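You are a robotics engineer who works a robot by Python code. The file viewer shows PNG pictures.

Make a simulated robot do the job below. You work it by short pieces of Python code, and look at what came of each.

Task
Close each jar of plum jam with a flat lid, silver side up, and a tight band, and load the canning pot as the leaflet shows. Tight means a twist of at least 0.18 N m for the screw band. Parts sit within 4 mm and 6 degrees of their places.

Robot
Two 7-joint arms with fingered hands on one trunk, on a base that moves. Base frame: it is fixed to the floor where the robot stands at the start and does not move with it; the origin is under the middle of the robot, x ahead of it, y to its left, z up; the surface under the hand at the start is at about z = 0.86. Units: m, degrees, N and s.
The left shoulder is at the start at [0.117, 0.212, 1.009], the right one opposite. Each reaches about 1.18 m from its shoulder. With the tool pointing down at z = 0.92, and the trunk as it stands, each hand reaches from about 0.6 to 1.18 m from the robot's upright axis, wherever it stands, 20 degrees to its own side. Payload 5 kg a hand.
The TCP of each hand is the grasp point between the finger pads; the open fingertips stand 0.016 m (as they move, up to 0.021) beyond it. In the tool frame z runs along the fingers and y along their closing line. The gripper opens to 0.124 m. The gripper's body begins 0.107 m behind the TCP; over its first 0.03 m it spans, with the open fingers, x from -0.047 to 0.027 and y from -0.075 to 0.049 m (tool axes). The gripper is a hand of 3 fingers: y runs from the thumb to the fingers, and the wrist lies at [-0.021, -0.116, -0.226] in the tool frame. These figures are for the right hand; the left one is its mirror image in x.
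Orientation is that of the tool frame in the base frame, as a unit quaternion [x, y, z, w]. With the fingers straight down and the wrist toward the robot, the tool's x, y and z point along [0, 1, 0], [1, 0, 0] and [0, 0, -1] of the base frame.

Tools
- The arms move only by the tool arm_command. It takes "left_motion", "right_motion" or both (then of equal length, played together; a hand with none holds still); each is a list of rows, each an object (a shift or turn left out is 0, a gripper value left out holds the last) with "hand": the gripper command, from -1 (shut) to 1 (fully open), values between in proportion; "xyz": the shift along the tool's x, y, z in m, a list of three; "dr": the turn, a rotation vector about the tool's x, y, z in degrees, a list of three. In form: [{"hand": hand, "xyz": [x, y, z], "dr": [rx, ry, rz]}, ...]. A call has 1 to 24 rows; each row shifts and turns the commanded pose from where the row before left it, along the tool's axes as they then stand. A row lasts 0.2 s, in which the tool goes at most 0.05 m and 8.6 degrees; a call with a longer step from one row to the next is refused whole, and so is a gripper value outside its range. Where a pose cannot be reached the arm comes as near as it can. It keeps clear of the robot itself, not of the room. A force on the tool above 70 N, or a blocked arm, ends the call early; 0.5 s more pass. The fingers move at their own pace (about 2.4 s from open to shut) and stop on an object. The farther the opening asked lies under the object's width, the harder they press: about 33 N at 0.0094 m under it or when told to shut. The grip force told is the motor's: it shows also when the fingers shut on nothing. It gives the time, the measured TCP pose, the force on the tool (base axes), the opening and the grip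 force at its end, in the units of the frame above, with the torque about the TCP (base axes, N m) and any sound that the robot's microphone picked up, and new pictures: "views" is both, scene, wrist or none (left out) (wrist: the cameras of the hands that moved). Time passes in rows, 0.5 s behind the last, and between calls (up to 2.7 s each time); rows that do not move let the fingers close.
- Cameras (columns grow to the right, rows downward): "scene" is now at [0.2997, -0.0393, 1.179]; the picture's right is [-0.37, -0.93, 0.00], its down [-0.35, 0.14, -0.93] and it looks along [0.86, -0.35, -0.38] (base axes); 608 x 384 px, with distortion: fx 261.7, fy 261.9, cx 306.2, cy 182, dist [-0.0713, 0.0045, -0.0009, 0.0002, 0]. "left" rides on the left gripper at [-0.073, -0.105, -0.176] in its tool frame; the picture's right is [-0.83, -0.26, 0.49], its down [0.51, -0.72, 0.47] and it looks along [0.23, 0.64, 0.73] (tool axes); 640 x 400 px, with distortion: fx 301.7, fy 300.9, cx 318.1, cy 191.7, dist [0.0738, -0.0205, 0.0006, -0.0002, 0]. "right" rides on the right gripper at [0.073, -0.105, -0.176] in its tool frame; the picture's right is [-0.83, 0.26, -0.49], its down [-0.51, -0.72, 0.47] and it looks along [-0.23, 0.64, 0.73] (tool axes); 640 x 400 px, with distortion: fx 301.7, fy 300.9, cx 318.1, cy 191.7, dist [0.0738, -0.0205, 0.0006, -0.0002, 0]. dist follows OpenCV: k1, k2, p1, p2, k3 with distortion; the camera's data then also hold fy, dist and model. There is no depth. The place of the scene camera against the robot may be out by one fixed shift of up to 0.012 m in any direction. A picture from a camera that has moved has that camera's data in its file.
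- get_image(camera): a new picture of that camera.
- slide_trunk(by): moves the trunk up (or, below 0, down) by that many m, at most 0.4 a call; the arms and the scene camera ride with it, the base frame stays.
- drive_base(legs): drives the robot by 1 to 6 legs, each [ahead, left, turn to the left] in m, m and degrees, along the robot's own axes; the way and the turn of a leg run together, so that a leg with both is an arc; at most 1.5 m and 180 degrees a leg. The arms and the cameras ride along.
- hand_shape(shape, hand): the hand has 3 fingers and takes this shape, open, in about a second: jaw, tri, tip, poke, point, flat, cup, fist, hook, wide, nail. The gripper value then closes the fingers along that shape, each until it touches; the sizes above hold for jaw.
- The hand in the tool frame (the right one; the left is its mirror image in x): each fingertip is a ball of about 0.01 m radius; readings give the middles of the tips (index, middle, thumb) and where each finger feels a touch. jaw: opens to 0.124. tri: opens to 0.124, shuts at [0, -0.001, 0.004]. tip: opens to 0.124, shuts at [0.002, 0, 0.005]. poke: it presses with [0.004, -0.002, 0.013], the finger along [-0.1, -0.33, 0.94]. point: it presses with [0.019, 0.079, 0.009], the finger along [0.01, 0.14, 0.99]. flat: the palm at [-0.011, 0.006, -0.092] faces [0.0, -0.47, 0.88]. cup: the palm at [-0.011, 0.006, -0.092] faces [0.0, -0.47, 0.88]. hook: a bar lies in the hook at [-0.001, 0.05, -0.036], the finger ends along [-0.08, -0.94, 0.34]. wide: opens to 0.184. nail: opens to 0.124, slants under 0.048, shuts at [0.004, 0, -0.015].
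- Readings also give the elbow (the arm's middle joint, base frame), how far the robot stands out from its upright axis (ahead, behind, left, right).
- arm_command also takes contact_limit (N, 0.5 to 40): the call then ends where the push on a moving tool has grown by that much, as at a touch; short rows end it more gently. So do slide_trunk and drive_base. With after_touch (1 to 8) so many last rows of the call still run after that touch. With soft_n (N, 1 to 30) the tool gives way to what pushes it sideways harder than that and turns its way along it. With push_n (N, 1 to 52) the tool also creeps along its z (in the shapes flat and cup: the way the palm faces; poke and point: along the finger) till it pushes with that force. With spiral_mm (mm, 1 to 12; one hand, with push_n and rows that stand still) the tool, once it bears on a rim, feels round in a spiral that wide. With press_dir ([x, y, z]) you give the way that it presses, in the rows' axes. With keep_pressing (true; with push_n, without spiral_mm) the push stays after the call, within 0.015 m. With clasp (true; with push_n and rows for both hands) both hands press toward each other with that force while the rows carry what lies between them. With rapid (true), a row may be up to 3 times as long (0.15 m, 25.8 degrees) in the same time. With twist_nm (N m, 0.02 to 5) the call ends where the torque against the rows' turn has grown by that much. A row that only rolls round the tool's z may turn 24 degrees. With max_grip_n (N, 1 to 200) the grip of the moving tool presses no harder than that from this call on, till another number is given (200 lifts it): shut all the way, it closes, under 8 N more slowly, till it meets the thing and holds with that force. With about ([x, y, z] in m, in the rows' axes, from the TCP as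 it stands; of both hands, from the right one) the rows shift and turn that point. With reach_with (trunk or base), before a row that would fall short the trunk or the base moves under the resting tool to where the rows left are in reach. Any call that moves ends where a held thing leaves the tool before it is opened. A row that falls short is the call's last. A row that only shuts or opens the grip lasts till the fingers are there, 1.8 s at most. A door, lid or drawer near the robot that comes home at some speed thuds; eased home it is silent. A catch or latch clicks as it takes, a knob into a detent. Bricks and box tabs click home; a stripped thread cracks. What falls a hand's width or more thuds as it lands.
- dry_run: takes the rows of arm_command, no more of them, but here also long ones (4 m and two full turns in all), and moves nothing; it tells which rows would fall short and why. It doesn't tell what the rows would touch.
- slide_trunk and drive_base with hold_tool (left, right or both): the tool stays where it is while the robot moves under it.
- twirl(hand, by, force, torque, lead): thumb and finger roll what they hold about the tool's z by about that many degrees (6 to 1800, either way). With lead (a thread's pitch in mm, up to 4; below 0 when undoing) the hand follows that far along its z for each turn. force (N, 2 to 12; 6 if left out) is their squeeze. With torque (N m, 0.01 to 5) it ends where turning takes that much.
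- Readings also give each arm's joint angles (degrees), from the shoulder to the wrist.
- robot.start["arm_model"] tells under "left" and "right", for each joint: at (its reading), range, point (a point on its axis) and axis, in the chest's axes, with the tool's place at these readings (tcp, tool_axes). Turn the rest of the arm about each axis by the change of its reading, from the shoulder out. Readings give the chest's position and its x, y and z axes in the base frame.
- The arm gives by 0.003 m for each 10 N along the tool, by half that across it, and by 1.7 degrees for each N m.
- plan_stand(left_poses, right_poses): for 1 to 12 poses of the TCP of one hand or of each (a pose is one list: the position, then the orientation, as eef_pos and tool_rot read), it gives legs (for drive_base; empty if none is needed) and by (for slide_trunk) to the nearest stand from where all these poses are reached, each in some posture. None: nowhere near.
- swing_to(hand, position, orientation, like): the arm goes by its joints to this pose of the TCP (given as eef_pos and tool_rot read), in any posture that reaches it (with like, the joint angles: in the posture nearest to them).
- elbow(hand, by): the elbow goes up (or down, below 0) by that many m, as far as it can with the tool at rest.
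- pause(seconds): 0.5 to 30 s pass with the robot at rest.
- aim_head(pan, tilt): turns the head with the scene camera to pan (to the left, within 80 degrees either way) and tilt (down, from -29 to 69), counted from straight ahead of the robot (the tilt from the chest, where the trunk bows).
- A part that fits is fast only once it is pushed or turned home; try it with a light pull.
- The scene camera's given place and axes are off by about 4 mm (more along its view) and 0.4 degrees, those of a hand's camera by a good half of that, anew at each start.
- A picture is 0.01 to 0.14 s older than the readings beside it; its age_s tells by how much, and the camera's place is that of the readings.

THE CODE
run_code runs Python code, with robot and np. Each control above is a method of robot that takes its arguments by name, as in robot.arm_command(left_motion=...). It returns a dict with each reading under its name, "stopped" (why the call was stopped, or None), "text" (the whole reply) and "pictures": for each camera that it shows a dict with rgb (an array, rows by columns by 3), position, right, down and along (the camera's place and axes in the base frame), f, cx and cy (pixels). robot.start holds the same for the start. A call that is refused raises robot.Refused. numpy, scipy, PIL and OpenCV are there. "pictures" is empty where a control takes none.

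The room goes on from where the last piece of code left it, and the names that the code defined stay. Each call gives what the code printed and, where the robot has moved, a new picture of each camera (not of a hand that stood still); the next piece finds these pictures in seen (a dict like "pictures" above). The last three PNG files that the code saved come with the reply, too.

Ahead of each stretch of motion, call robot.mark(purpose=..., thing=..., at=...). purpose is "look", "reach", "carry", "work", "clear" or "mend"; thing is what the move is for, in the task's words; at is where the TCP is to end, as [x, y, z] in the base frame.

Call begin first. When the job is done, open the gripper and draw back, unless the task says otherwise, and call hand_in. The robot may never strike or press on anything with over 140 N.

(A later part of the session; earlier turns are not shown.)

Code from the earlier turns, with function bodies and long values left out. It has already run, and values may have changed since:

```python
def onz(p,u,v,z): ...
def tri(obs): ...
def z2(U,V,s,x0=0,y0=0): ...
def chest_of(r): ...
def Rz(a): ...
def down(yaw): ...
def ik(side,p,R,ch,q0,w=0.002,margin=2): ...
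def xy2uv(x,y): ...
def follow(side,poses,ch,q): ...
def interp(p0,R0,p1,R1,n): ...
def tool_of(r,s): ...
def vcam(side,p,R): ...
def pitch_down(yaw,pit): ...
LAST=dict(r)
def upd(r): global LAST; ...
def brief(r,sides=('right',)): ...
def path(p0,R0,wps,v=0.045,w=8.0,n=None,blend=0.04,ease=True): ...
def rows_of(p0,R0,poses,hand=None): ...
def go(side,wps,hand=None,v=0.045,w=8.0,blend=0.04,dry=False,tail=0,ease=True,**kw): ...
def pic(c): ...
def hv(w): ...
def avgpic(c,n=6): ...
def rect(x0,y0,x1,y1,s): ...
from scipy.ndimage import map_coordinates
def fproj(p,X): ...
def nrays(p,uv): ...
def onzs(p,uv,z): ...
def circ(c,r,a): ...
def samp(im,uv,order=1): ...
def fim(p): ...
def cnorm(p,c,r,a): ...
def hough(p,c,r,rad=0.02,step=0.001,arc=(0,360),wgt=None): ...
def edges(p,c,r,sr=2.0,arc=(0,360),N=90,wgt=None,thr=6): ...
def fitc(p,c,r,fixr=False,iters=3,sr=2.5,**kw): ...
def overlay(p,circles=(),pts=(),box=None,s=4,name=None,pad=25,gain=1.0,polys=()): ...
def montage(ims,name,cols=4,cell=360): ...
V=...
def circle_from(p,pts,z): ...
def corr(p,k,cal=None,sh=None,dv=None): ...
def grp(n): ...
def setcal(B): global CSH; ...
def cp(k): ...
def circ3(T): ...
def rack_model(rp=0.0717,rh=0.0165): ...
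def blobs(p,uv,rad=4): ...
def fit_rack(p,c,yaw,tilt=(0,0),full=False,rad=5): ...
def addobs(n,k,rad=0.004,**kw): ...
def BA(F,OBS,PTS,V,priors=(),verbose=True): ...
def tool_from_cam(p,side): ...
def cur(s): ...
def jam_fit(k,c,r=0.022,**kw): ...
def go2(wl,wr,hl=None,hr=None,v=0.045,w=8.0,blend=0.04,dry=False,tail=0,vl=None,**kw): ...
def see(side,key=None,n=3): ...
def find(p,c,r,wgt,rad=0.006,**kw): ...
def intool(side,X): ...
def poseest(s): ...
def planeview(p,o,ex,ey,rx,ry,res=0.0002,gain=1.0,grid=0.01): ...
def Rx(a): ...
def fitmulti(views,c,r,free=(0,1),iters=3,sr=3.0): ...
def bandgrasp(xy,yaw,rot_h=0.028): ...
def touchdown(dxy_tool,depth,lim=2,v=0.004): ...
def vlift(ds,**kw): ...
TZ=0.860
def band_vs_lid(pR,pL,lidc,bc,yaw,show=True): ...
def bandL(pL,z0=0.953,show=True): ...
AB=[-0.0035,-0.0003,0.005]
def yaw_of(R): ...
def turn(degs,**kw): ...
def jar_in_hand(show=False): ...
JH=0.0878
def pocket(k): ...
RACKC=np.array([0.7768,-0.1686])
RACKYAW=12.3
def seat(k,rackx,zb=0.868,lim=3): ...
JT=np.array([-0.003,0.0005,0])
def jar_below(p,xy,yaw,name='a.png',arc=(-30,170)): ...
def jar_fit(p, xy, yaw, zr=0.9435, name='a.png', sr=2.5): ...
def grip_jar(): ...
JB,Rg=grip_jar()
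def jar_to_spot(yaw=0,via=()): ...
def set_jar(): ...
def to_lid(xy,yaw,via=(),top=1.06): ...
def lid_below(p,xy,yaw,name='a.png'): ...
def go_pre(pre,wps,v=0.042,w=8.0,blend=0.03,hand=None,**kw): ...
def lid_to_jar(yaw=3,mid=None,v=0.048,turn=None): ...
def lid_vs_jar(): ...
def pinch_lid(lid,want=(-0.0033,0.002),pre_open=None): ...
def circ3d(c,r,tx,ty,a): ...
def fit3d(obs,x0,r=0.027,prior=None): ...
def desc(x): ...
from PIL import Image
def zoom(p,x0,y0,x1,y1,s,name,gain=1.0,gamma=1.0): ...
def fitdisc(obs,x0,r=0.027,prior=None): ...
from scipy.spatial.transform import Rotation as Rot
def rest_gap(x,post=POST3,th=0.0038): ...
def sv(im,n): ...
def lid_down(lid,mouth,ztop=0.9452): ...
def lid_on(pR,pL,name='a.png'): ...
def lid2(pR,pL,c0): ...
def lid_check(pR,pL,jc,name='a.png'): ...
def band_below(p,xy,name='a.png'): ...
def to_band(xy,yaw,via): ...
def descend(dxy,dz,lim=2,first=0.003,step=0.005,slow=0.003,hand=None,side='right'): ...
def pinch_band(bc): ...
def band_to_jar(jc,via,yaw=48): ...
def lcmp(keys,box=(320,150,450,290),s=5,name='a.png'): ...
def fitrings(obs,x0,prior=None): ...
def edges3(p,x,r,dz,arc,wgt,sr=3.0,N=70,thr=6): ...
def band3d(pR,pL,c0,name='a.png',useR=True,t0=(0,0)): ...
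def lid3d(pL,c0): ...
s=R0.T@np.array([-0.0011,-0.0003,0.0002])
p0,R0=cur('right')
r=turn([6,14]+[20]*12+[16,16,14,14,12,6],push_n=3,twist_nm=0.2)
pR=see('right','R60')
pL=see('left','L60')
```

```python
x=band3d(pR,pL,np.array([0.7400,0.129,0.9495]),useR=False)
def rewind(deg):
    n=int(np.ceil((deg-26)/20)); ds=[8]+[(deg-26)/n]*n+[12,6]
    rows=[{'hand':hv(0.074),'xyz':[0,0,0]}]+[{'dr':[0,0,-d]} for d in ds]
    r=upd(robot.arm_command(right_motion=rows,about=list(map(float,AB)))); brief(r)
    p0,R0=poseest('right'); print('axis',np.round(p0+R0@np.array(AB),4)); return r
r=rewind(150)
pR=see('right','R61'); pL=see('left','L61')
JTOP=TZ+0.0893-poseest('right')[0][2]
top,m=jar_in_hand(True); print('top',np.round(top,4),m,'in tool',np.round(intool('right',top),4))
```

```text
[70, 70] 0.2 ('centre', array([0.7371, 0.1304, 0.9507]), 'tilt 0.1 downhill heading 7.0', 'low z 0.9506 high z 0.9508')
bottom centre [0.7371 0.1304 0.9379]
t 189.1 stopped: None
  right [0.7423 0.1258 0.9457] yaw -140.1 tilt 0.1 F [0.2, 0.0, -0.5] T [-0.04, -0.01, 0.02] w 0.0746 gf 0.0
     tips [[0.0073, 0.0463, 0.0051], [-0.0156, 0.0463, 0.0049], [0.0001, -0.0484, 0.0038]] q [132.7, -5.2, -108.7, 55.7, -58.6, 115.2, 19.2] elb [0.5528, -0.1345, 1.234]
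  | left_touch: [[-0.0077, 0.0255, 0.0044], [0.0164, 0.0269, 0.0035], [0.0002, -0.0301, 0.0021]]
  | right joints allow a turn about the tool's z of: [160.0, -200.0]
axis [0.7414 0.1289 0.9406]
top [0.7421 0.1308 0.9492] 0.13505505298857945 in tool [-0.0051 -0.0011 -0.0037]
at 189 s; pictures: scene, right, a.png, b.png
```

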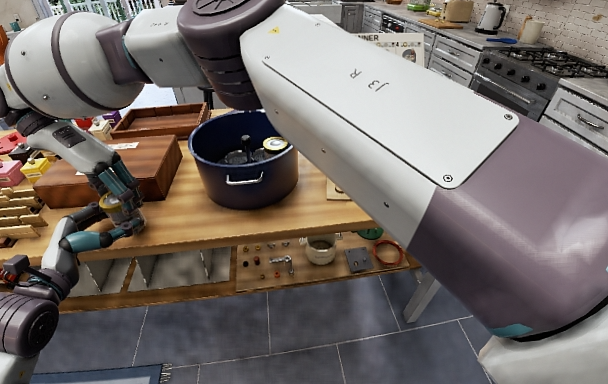

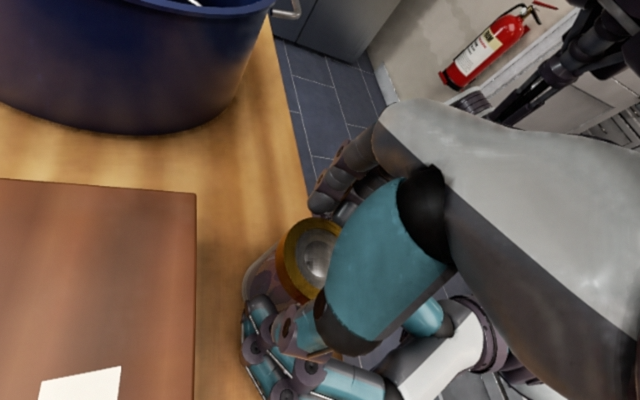

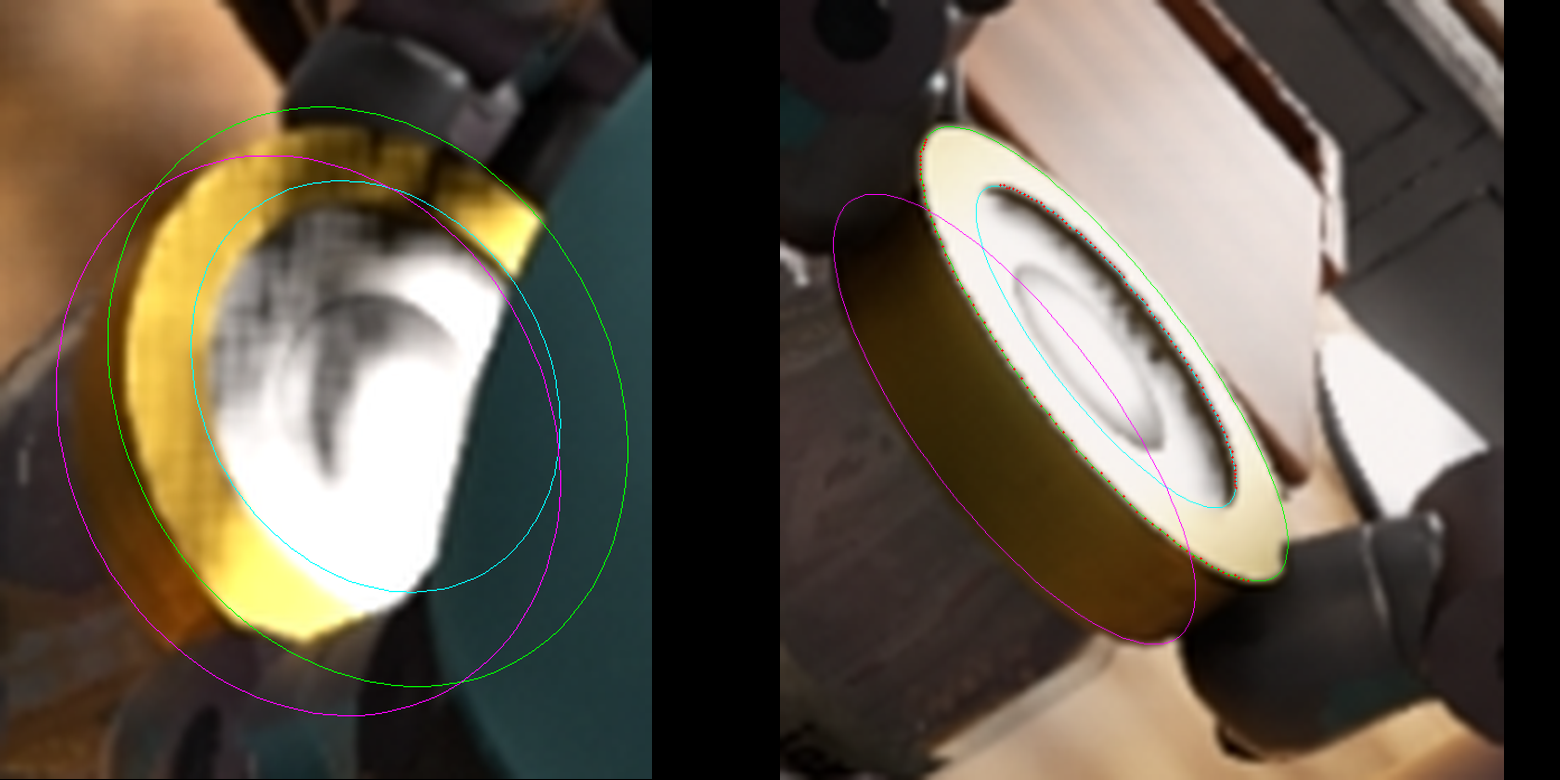

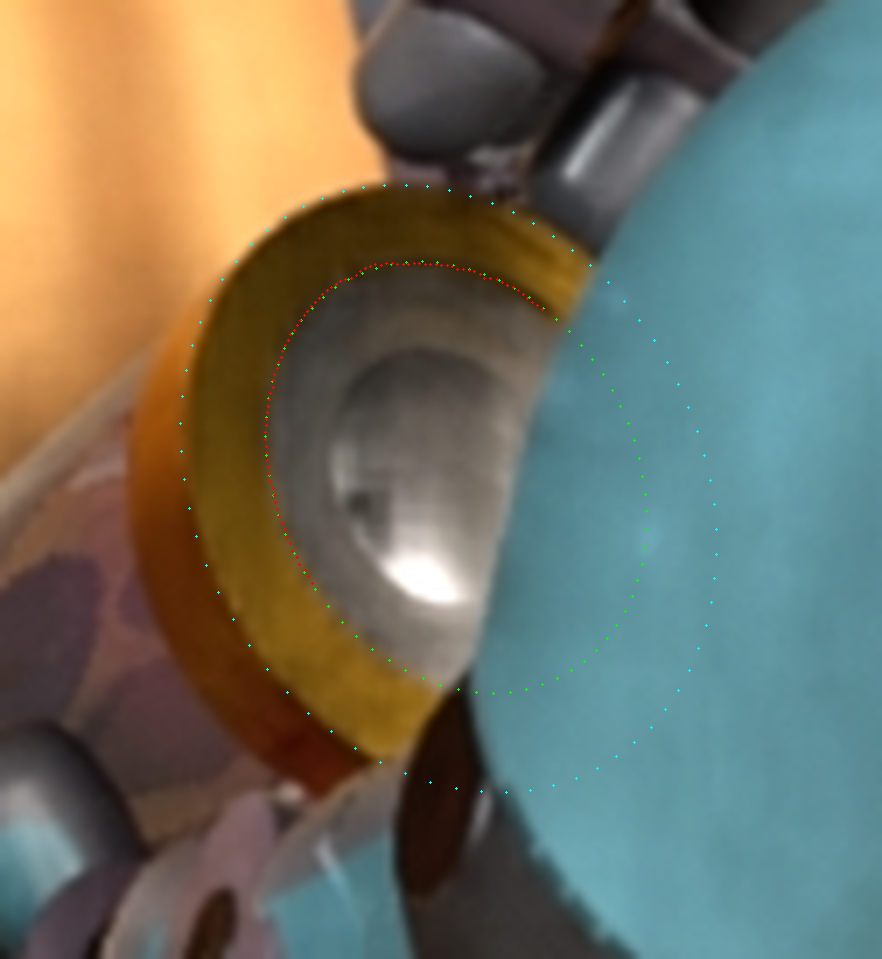

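```python
r=upd(robot.arm_command(right_motion=[{'hand':-1,'xyz':[-0.001,-0.0005,0]},{'xyz':[0,0,0]},{'xyz':[0,0,0]},{'xyz':[0,0,0]}],max_grip_n=14)); brief(r)
r=turn([6,12,16,16,16,14,12,10,8,8,6,6,6,5,5,4,4],push_n=3,twist_nm=0.2)
```

```text
t 190.4 stopped: None
  right [0.7425 0.1267 0.9446] yaw -140.2 tilt 0.3 F [-0.8, -0.6, -0.6] T [0.0, 0.0, 0.01] w 0.0546 gf 13.7
     tips [[0.0083, 0.0358, 0.0055], [-0.0147, 0.0357, 0.0053], [0.0006, -0.039, 0.0042]] q [132.7, -5.3, -108.6, 55.7, -58.7, 115.2, 19.4] elb [0.5542, -0.133, 1.2346]
  | left_mean force: [0.3, 0.1, 0.02]
  | left_touch: [[-0.008, 0.0256, 0.0042], [0.0156, 0.0271, 0.0042], [-0.0005, -0.0314, 0.0024]]
  | right_mean force: [-0.38, -0.29, 0.11]
  | right_touch: [[0.0047, 0.0283, 0.0041], [-0.013, 0.0284, 0.0052], [-0.0003, -0.0298, 0.0042]]
  | right joints allow a turn about the tool's z of: [160.0, -200.0]
t 193.7 stopped: stopped in row 14 (right hand): the torque grew by the amount asked; the commanded pose is now the measured one
  right [0.7361 0.1303 0.9439] yaw 86.9 tilt 0.2 F [-1.3, -0.3, 0.9] T [0.01, 0.02, 0.21] w 0.0508 gf 14.0
     tips [[0.0091, 0.0347, 0.0051], [-0.0164, 0.0347, 0.0054], [-0.0012, -0.0387, 0.0034]] q [142.3, 19.7, -117.3, 89.8, -46.4, 39.0, 141.0] elb [0.5257, -0.3424, 1.3019]
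  left [0.7419 0.1273 0.8957] yaw 25.1 tilt 76.9 F [2.0, -1.1, 0.6] T [-0.01, -0.02, -0.23] w 0.0503 gf 14.4
     tips [[-0.0098, 0.034, 0.0048], [0.0163, 0.0349, 0.0048], [0.0002, -0.0373, 0.0035]] q [41.3, 37.9, -17.4, 120.8, -149.8, 33.1, -86.4] elb [0.1777, 0.4982, 0.7885]
  | left_touch: [[-0.008, 0.0265, 0.0039], [0.016, 0.0283, 0.0041], [0.0001, -0.0303, 0.0021]]
  | right_touch: [[0.0055, 0.028, 0.0047], [-0.0141, 0.0276, 0.0049], [-0.0007, -0.0308, 0.0042]]
  | right joints allow a turn about the tool's z of: [30.0, -330.0]
  | stopped in row 14 (right hand): the torque grew by the amount asked; the commanded pose is now the measured one
axis [0.7396 0.1298 0.9394]
at 194 s; pictures: scene, right
```

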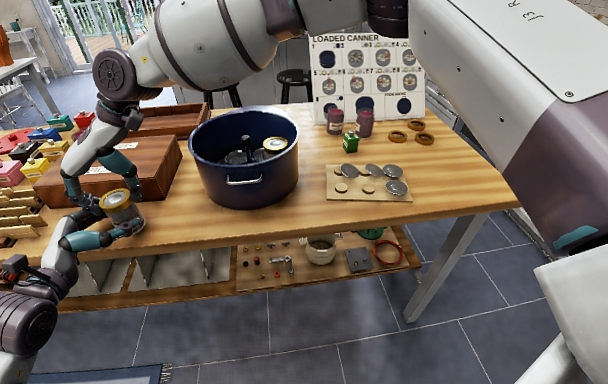

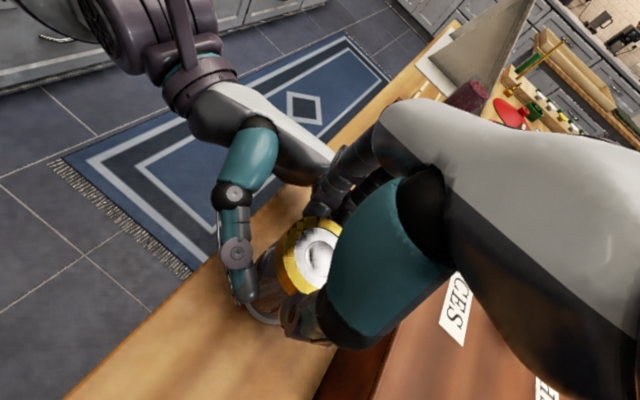

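```python
r=turn([2]*4+[0,0,0],twist_nm=0.2)
def reach_check(poses,side='right'):
    ch=chest_of(LAST); q=np.array(LAST[side+'_joint angles'],float)
    return follow(side,poses,ch,q)
print(np.round(pocket(1),4))
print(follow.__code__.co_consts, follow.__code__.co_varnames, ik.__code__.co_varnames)
```

```text
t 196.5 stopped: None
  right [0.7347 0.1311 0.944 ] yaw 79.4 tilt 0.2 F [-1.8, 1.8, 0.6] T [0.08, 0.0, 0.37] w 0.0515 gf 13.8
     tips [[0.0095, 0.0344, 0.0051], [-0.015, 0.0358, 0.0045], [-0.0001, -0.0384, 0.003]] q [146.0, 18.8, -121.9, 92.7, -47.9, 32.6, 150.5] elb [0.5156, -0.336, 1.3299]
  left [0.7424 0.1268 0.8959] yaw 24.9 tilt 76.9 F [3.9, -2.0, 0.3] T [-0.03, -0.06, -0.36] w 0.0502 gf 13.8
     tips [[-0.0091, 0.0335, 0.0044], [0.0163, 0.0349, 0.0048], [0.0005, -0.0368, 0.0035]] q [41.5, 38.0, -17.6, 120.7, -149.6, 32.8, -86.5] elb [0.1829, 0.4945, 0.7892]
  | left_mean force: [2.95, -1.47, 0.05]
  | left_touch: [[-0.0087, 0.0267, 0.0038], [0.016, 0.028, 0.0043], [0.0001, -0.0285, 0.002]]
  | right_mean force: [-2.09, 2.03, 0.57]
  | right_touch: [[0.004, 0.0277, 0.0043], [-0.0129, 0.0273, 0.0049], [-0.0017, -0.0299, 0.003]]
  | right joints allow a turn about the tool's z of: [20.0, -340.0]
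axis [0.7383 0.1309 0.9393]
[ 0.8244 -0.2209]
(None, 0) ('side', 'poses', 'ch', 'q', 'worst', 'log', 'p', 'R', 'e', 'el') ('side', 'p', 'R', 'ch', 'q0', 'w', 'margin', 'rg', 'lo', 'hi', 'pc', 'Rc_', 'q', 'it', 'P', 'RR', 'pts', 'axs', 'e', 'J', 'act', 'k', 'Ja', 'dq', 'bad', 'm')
at 197 s; pictures: scene, right
```

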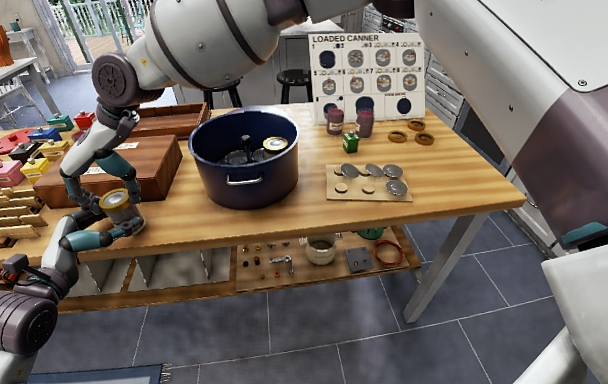

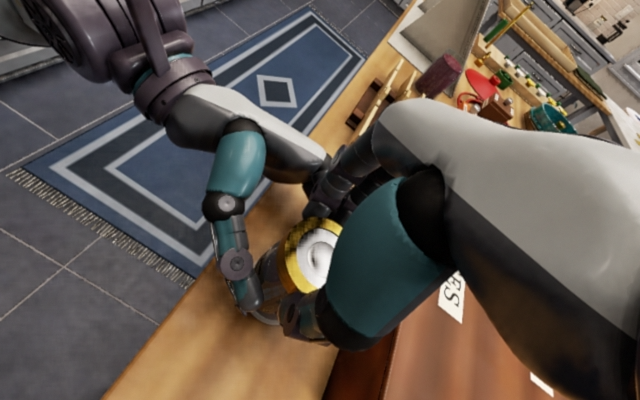

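```python
robot.mark(purpose='clear',thing='jar of plum jam',at=list(map(float,cur('left')[0])))
r=upd(robot.arm_command(left_motion=[{'hand':hv(0.085)}])); brief(r,('right','left'))
def measure_jar():
    global JTOP,JB
    JTOP=TZ+JH-poseest('right')[0][2]; top,m=jar_in_hand(True); JB=intool('right',top-[0,0,JH]); print('top',np.round(top,4),round(m,2),'JB',np.round(JB,4))
measure_jar()
def pot_wps(k,dyaw):
    p0,R0=cur('right'); R=Rz(dyaw)@R0; t=np.r_[pocket(k)[:2],0.905]-R@JB
    return [(np.r_[p0[:2],1.115],Rz(dyaw*0.1)@R0),(np.r_[t[:2],1.115],R),(t,R)],t
wps,t=pot_wps(1,-18)
d=go('right',wps,v=0.04,blend=0.03,dry=True)
```

```text
t 198.1 stopped: None
  right [0.7355 0.1318 0.9441] yaw 78.9 tilt 0.1 F [-1.2, 0.7, 0.1] T [-0.06, 0.04, 0.03] w 0.051 gf 14.2
     tips [[0.0079, 0.0348, 0.0046], [-0.0158, 0.0348, 0.0051], [0.0016, -0.0379, 0.004]] q [146.3, 18.7, -122.3, 92.8, -48.1, 32.2, 151.2] elb [0.5161, -0.3377, 1.332]
  left [0.7417 0.1277 0.8957] yaw 25.5 tilt 76.9 F [0.6, 0.9, 0.7] T [-0.01, 0.02, -0.08] w 0.0839 gf 0.1
     tips [[-0.0083, 0.0518, 0.0054], [0.0159, 0.0518, 0.0041], [0.0005, -0.0538, 0.0042]] q [41.1, 37.4, -17.2, 121.0, -150.4, 33.4, -86.2] elb [0.1775, 0.4958, 0.7868]
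  | left_mean force: [1.15, -0.71, 0.04]
  | right_mean force: [-0.65, 1.67, 0.23]
  | right_touch: [[0.0033, 0.0277, 0.0052], [-0.0129, 0.0281, 0.0043], [0.0006, -0.0301, 0.0033]]
  | left joints allow a turn about the tool's z of: [140.0, -330.0]
top [0.7424 0.1298 0.9473] 0.13 JB [-0.0054 -0.0012  0.0836]
17 rows
every row is in reach
right fingertips at the last pose, as now bent (base frame): [[0.829, -0.184, 0.984], [0.851, -0.195, 0.984], [0.799, -0.25, 0.986]]
at 198 s; pictures: scene, left, b.png
```

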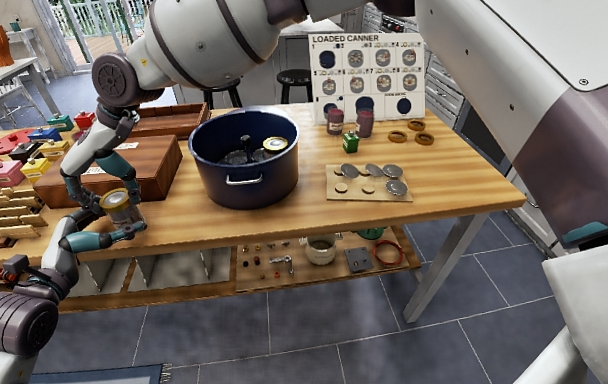

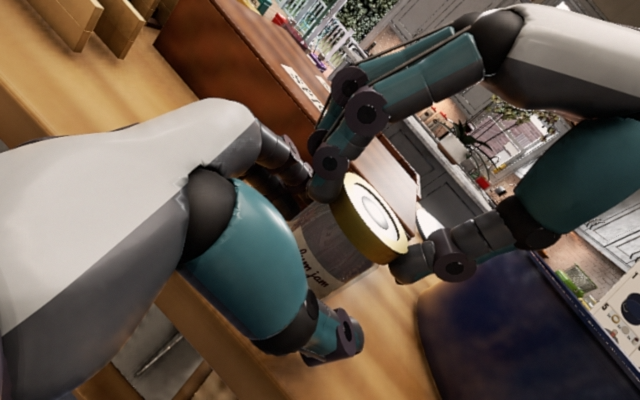

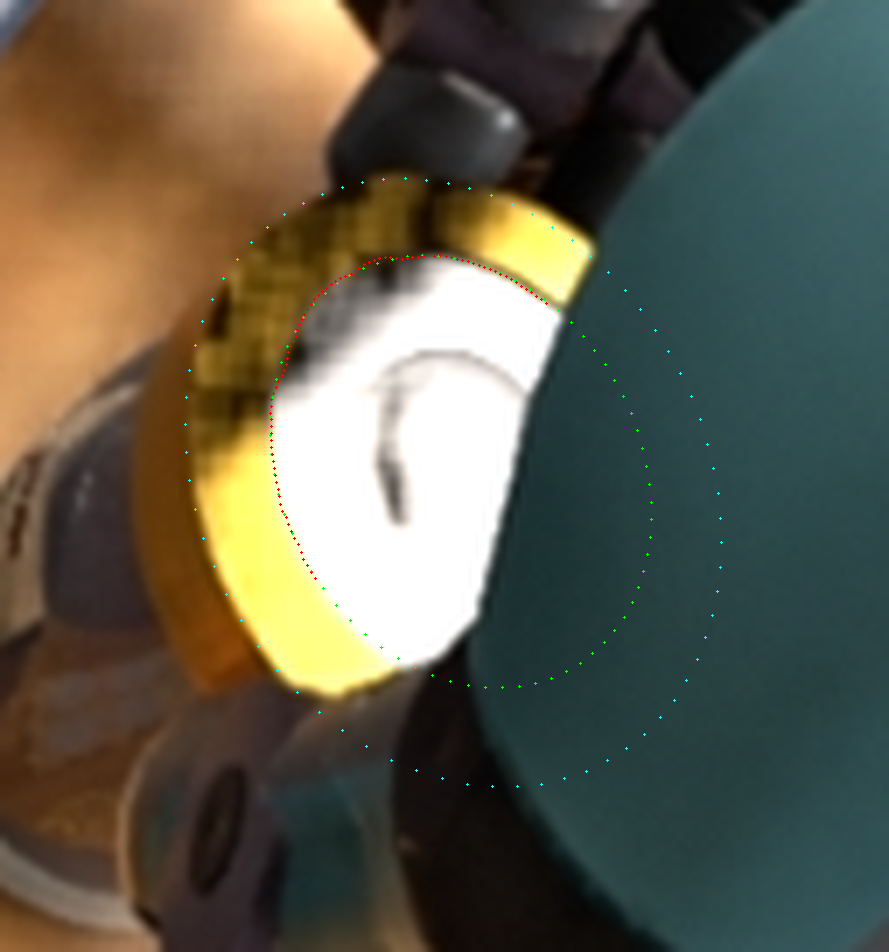

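```python
def jar_to_pot(k,dyaw,bias=(0,0)):
    p0,R0=cur('right'); R=Rz(dyaw)@R0; t=np.r_[pocket(k)[:2]+np.array(bias),0.903]-R@JB
    robot.mark(purpose='carry',thing='closed jar of plum jam, into the rack',at=(t-[0,0,0.03]).tolist())
    wps=[(np.r_[p0[:2],1.115],Rz(dyaw*0.1)@R0),(np.r_[t[:2],1.115],R),(t+[0,0,0.05],R),(t,R)]
    r=go_pre([0.004,0.012],wps,v=0.038,blend=0.028); brief(r)
    p0,R0=poseest('right'); print('bottom',np.round(p0+R0@JB,4),'pocket',np.round(pocket(k),4))
    return r
r=jar_to_pot(1,-18,bias=(0.002,0.001))
pR=see('right','R62')
out=fit_rack(pR,(*RACKC,0.874),RACKYAW,rad=5); print(out if not isinstance(out,tuple) else [np.round(o,4) if np.size(o)<10 else np.shape(o) for o in out])
```

```text
20 rows
t 202.6 stopped: None
  right [ 0.8205 -0.2182  0.9861] yaw 60.7 tilt 0.4 F [0.6, -0.3, -3.5] T [0.01, -0.01, 0.0] w 0.0505 gf 13.8
     tips [[0.0078, 0.0329, 0.0057], [-0.0149, 0.0349, 0.0052], [-0.0006, -0.0383, 0.0041]] q [145.1, 48.6, -118.2, 88.2, -53.7, 48.3, 144.5] elb [0.4053, -0.5505, 1.2789]
  | right_touch: [[0.004, 0.0273, 0.0044], [-0.0139, 0.0279, 0.0053], [-0.0029, -0.0296, 0.0025]]
  | right joints allow a turn about the tool's z of: [20.0, -330.0]
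bottom [ 0.8247 -0.222   0.9022] pocket [ 0.8244 -0.2209]
[array([ 0.7768, -0.1704,  0.874 ,  0.    ,  0.    ,  0.2135,  0.0169]), (42, 2), np.int64(17), np.float64(0.1071)]
at 203 s; pictures: scene, right
```

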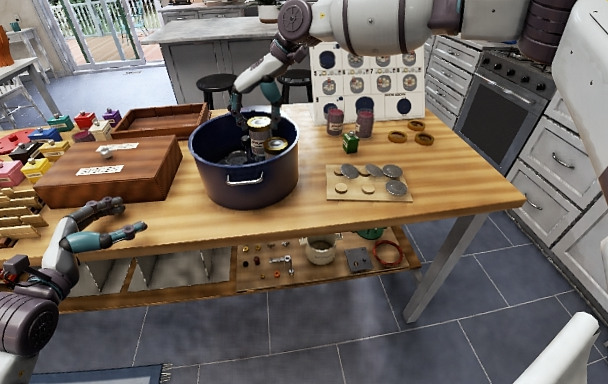

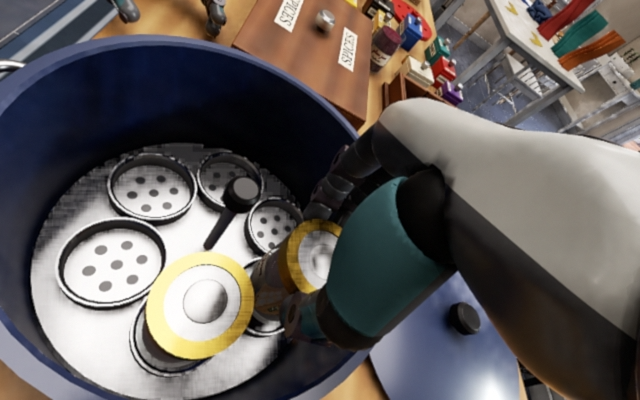

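```python
r=seat(1,out[0])
```

```text
shift [-0.0009 -0.0009  0.    ]
STOPPED stopped in row 7 (right hand): the force on the tool changed by as much as was asked; the commanded pose now lies on the row's line, as far along as the tool got
t 204.8 stopped: stopped in row 7 (right hand): the force on the tool changed by as much as was asked; the commanded pose now lies on the row's line, as far along as the tool got
  right [ 0.821  -0.2179  0.9579] yaw 60.7 tilt 0.4 F [-0.9, -0.4, -2.1] T [0.01, 0.03, 0.0] w 0.05 gf 14.1
     tips [[0.0078, 0.0329, 0.0057], [-0.0149, 0.0349, 0.0052], [-0.0006, -0.038, 0.0036]] q [143.0, 48.6, -118.4, 88.6, -54.6, 46.2, 144.1] elb [0.4112, -0.5521, 1.2632]
  | right_touch: [[0.0039, 0.0264, 0.0048], [-0.0139, 0.0277, 0.0046], [-0.0017, -0.03, 0.004]]
  | right joints allow a turn about the tool's z of: [20.0, -330.0]
  | stopped in row 7 (right hand): the force on the tool changed by as much as was asked; the commanded pose now lies on the row's line, as far along as the tool got
bottom [ 0.8253 -0.2214  0.8741] [ 0.8249 -0.2216  0.8742] [ 0.8244 -0.2228]
at 205 s; pictures: scene, right
```

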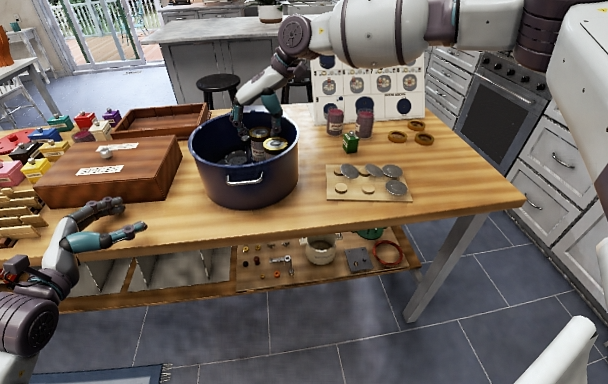

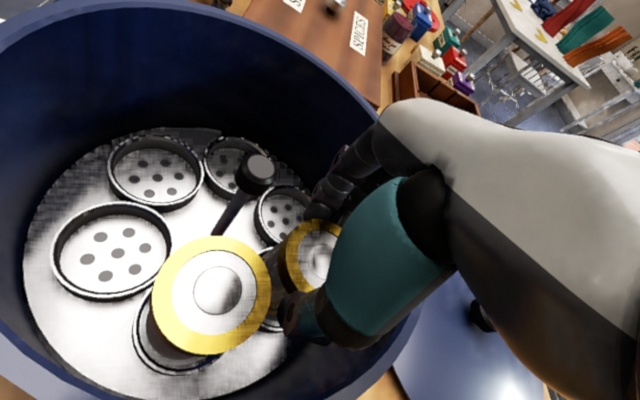

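```python
c=avgpic('scene'); V['C62']=c
ims=[]
for k in ['R0','R2','R3','R4','R5','R41','R42','R43','R44']:
    ims.append(Image.fromarray(np.clip(V[k]['rgb'],0,255).astype(np.uint8)))
W=Image.new('RGB',(1920,1200))
for i,im in enumerate(ims): W.paste(im,((i%3)*640,(i//3)*400))
W.save('a.png')
zoom(c,295,15,455,155,8,'b.png')
```

```text
at 205 s; pictures: a.png, b.png
```

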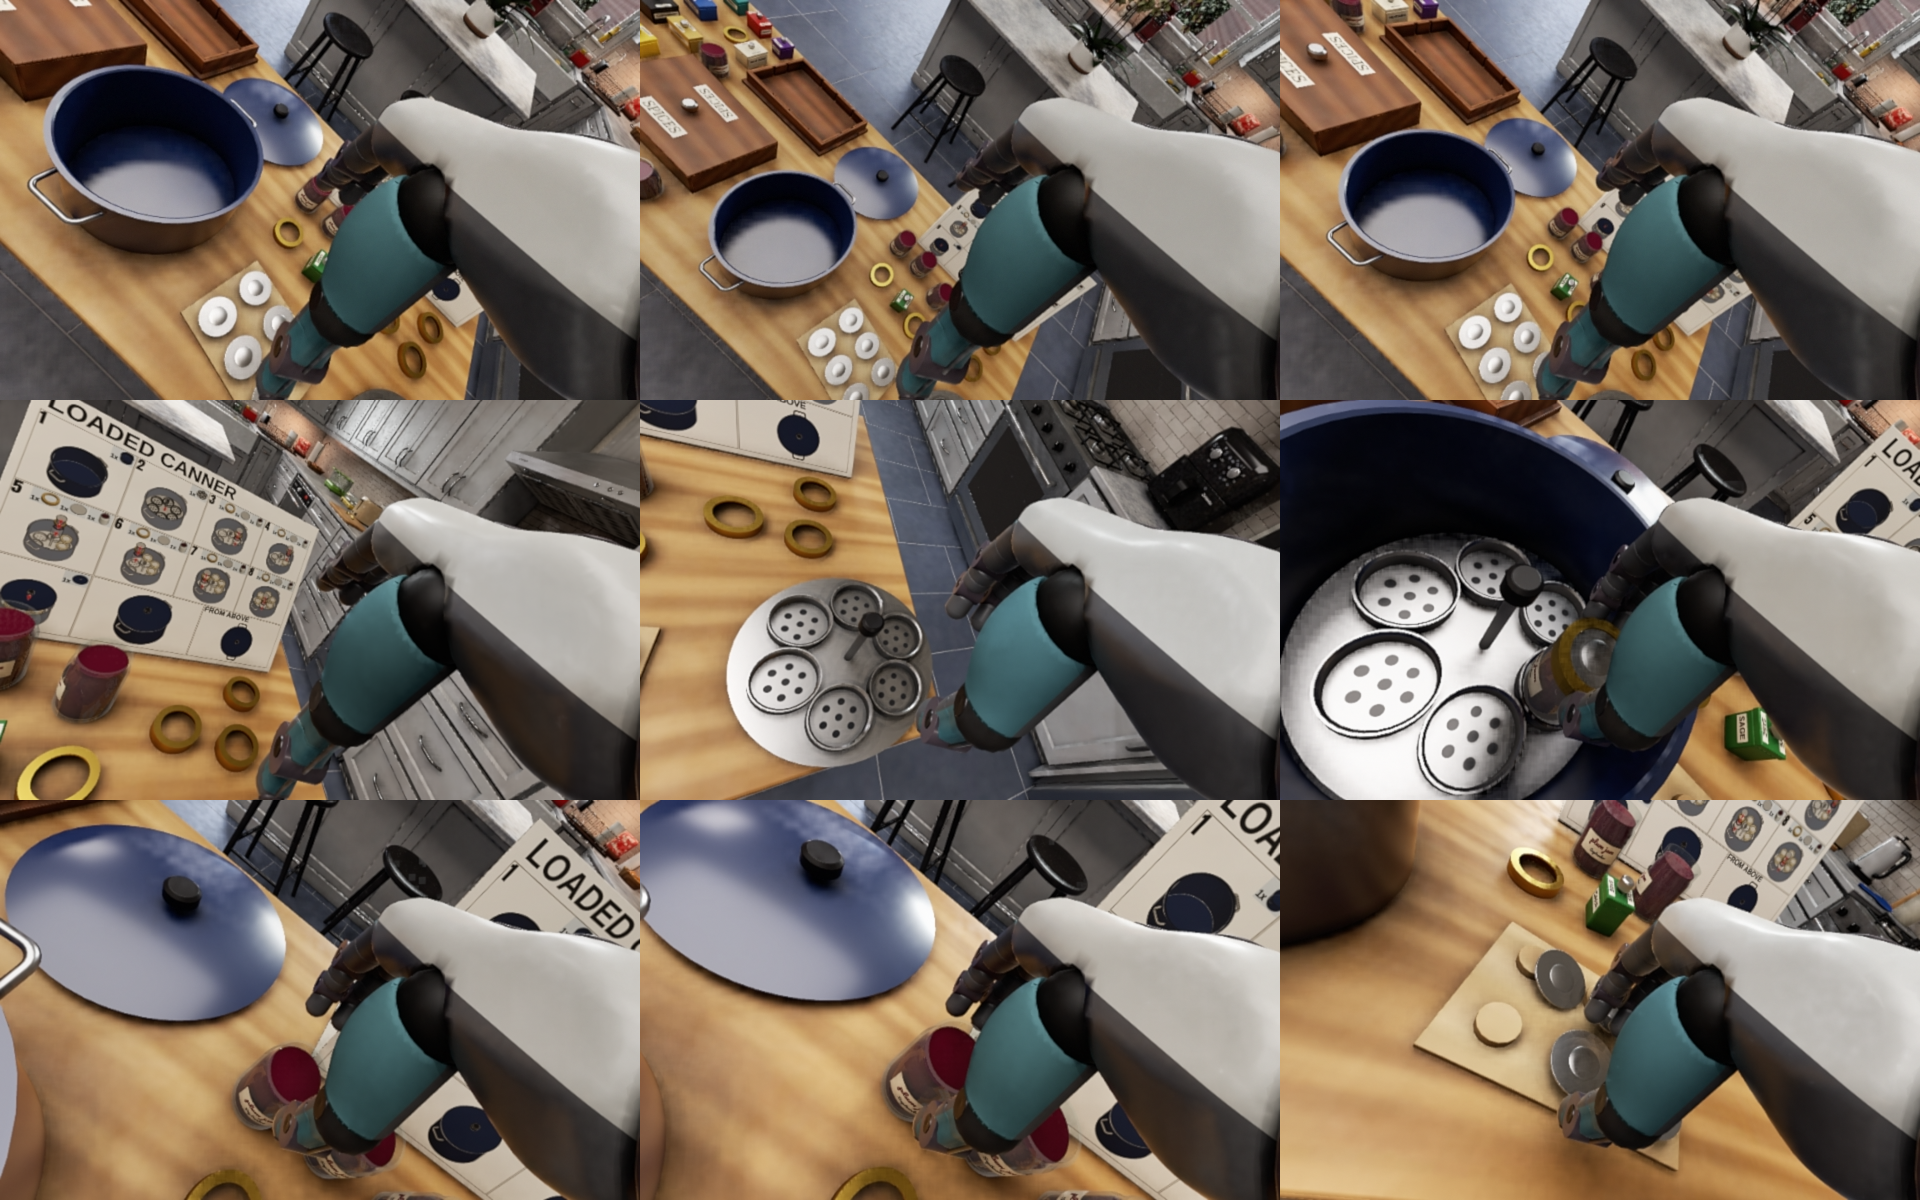

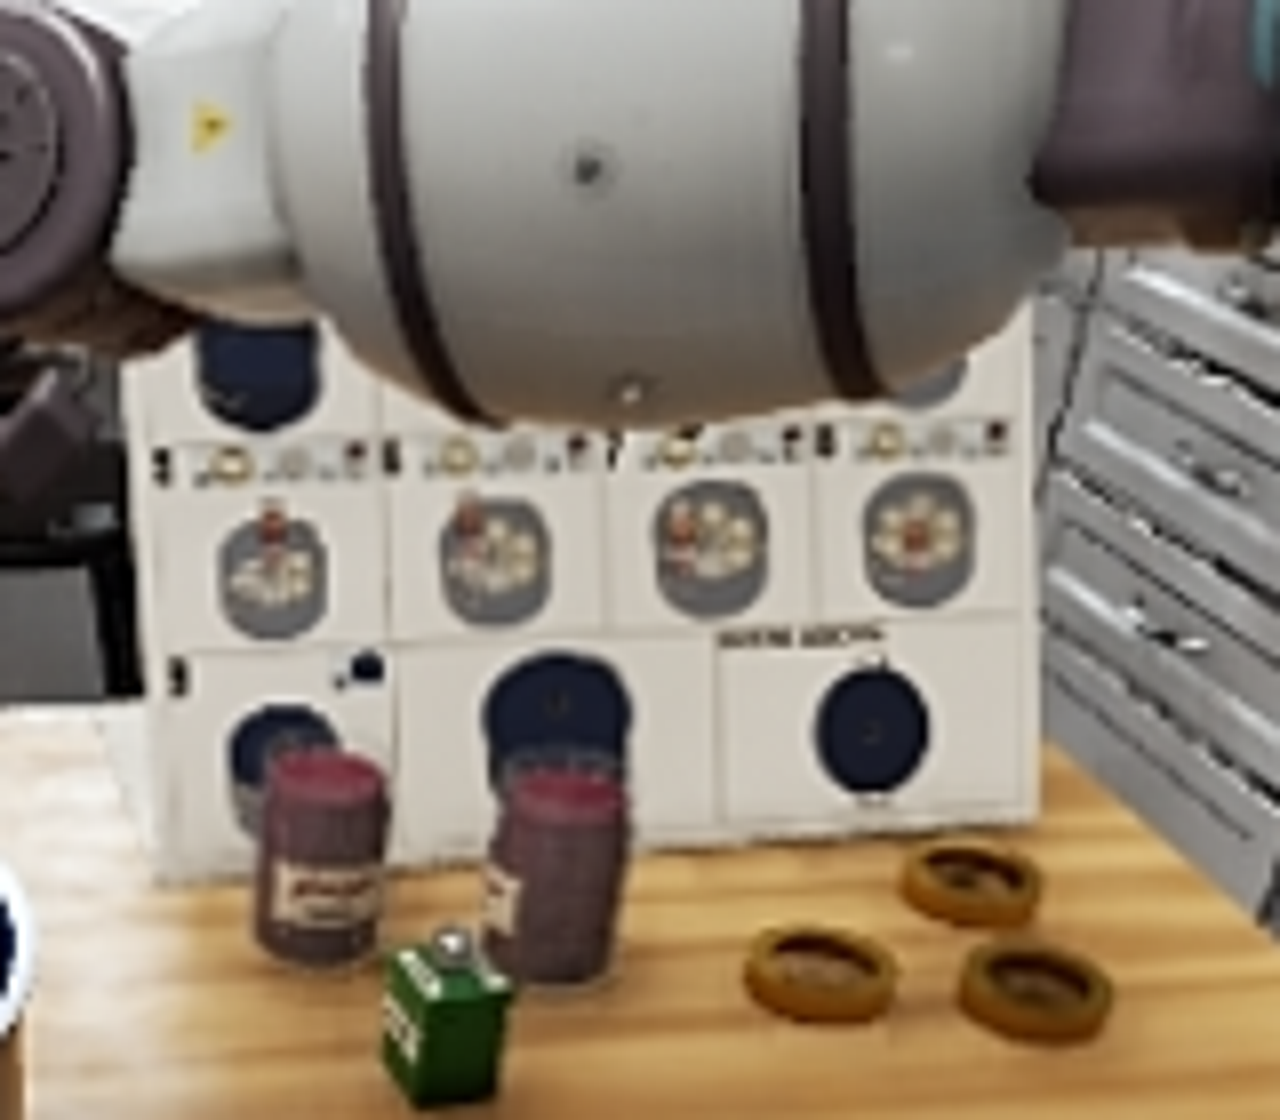

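```python
pC=cp('C62'); p48=cp('C48')
BL=onz(pC,*z2(160,885,8,295,15),TZ); BR=onz(pC,*z2(1038,822,8,295,15),TZ)
TL=tri([(p48,617/2,67/2),(cp('R42'),545,18)]); TR=tri([(p48,848/2,65/2),(cp('R4'),325,130)])
print(BL,BR,TL,TR)
print('R4 BR',onz(cp('R4'),270,272,TZ),'R5',onz(cp('R5'),852-640,77,TZ))
e=(BR-BL)[:2]; e/=np.linalg.norm(e); nrm=np.array([-e[1],e[0]]); print('heading of normal',np.degrees(np.arctan2(nrm[1],nrm[0])))
for n,q in [('R2',(0.875,-0.494)),('R3',(0.8157,-0.5692)),('b3',(0.7476,-0.6574)),('b4',(0.7752,-0.7737)),('b5',(0.6961,-0.7276)),('TL',(TL[0] if isinstance(TL,tuple) else TL)[:2]),('TR',(TR[0] if isinstance(TR,tuple) else TR)[:2])]:
    print(n,np.round((np.array(q)-BL[:2])@nrm,3),np.round((np.array(q)-BL[:2])@e,3))
```

```text
[ 0.95130066 -0.46030823  0.86      ] [ 0.81489303 -0.86126473  0.86      ] (array([ 1.06410939, -0.49394108,  1.12962965]), [array([-0.28, -0.3 ]), array([-0.41,  2.07])]) (array([ 1.01705909, -0.99459684,  1.1041108 ]), [array([ 1.43, -0.01]), array([-1.98, -1.12])])
R4 BR [ 0.8094925  -0.86247295  0.86      ] R5 [ 0.81354167 -0.85914758  0.86      ]
heading of normal -18.78859010768536
R2 -0.061 0.056
R3 -0.093 0.147
b3 -0.129 0.252
b4 -0.066 0.353
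b5 -0.156 0.335
TL 0.118 -0.004
TR 0.234 0.485
at 205 s; pictures: none, as the robot has not moved
```

```python
def release_in_pot(w=0.066):
    p0,R0=cur('right')
    robot.mark(purpose='clear',thing='closed jar of plum jam',at=[float(p0[0]),float(p0[1]),1.06])
    r=upd(robot.arm_command(right_motion=[{'hand':hv(w)}])); brief(r); return r
r=release_in_pot()
p0,R0=cur('right'); xy=np.array([0.875,-0.494]); R=down(90); t=np.r_[xy,0.9415]-R@np.array(JT)
robot.mark(purpose='reach',thing='jar of plum jam',at=t.tolist())
wps=[(np.r_[p0[:2],1.075],R0),(np.r_[t[:2],1.065],R),(t+[0,0,0.04],R)]
d=go('right',wps,v=0.044,blend=0.035,dry=True)
if 'every row is in reach' in d['text']:
    r=go_pre([0.004,0.012],wps,v=0.044,blend=0.035,hand=hv(0.068)); brief(r)
    p=see('right','R63'); print(jar_below(p,xy,90))
```

```text
t 206.1 stopped: None
  right [ 0.8211 -0.2179  0.958 ] yaw 60.7 tilt 0.3 F [-0.1, 0.3, 0.3] T [-0.01, 0.03, -0.03] w 0.0665 gf 0.1
     tips [[0.0084, 0.0429, 0.0047], [-0.0159, 0.0413, 0.005], [0.0003, -0.0445, 0.0041]] q [142.9, 48.6, -118.4, 88.6, -54.6, 46.2, 144.1] elb [0.4112, -0.5521, 1.2632]
  | left_mean force: [-0.05, -0.13, -0.19]
  | right_mean force: [-0.38, 0.27, -0.71]
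  | right joints allow a turn about the tool's z of: [20.0, -330.0]
12 rows
every row is in reach
right fingertips at the last pose, as now bent (base frame): [[0.863, -0.452, 0.977], [0.887, -0.453, 0.977], [0.872, -0.54, 0.978]]
14 rows
t 209.4 stopped: None
  right [ 0.8692 -0.4957  0.9829] yaw 90.3 tilt 0.5 F [0.0, 0.3, -0.8] T [-0.01, 0.02, -0.03] w 0.0685 gf 0.0
     tips [[0.0084, 0.0429, 0.0047], [-0.0157, 0.0426, 0.0056], [0.0003, -0.0445, 0.0041]] q [130.7, 42.5, -106.2, 34.7, -41.5, 94.5, 82.1] elb [0.4605, -0.5061, 1.2038]
  | right joints allow a turn about the tool's z of: [70.0, -10.0]
(array([ 0.87616841, -0.49339518,  0.9355    ]), 0.2536446726223853)
at 209 s; pictures: scene, right, a.png
```

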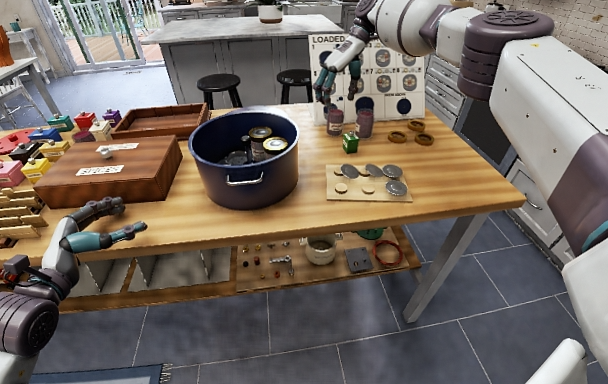

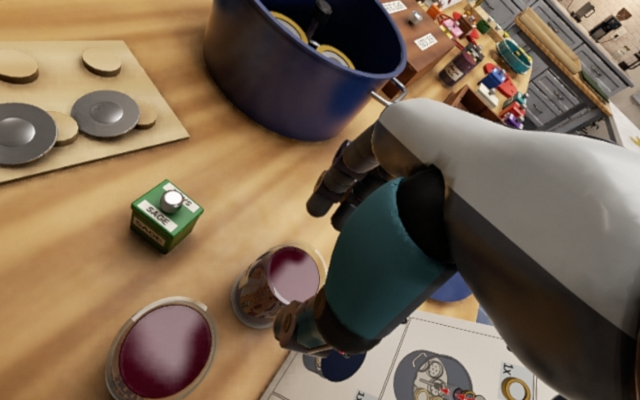

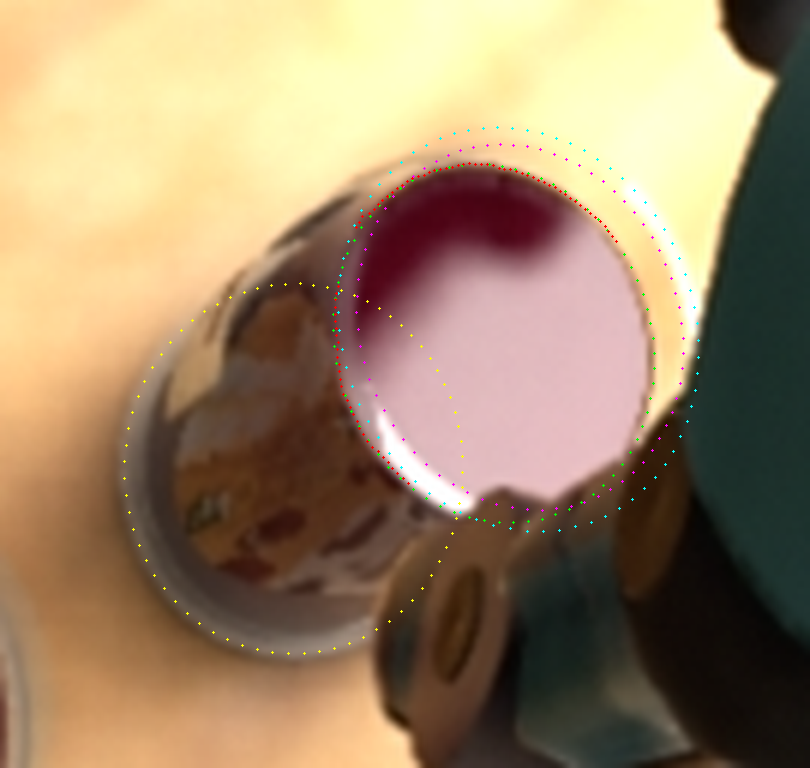

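```python
c=avgpic('scene'); V['C63']=c
zoom(c,320,150,420,210,12,'b.png',1.0,0.9)
zoom(V['R63'],0,30,200,190,6,'a.png',1.0,0.9)
```

```text
at 209 s; pictures: b.png, a.png
```

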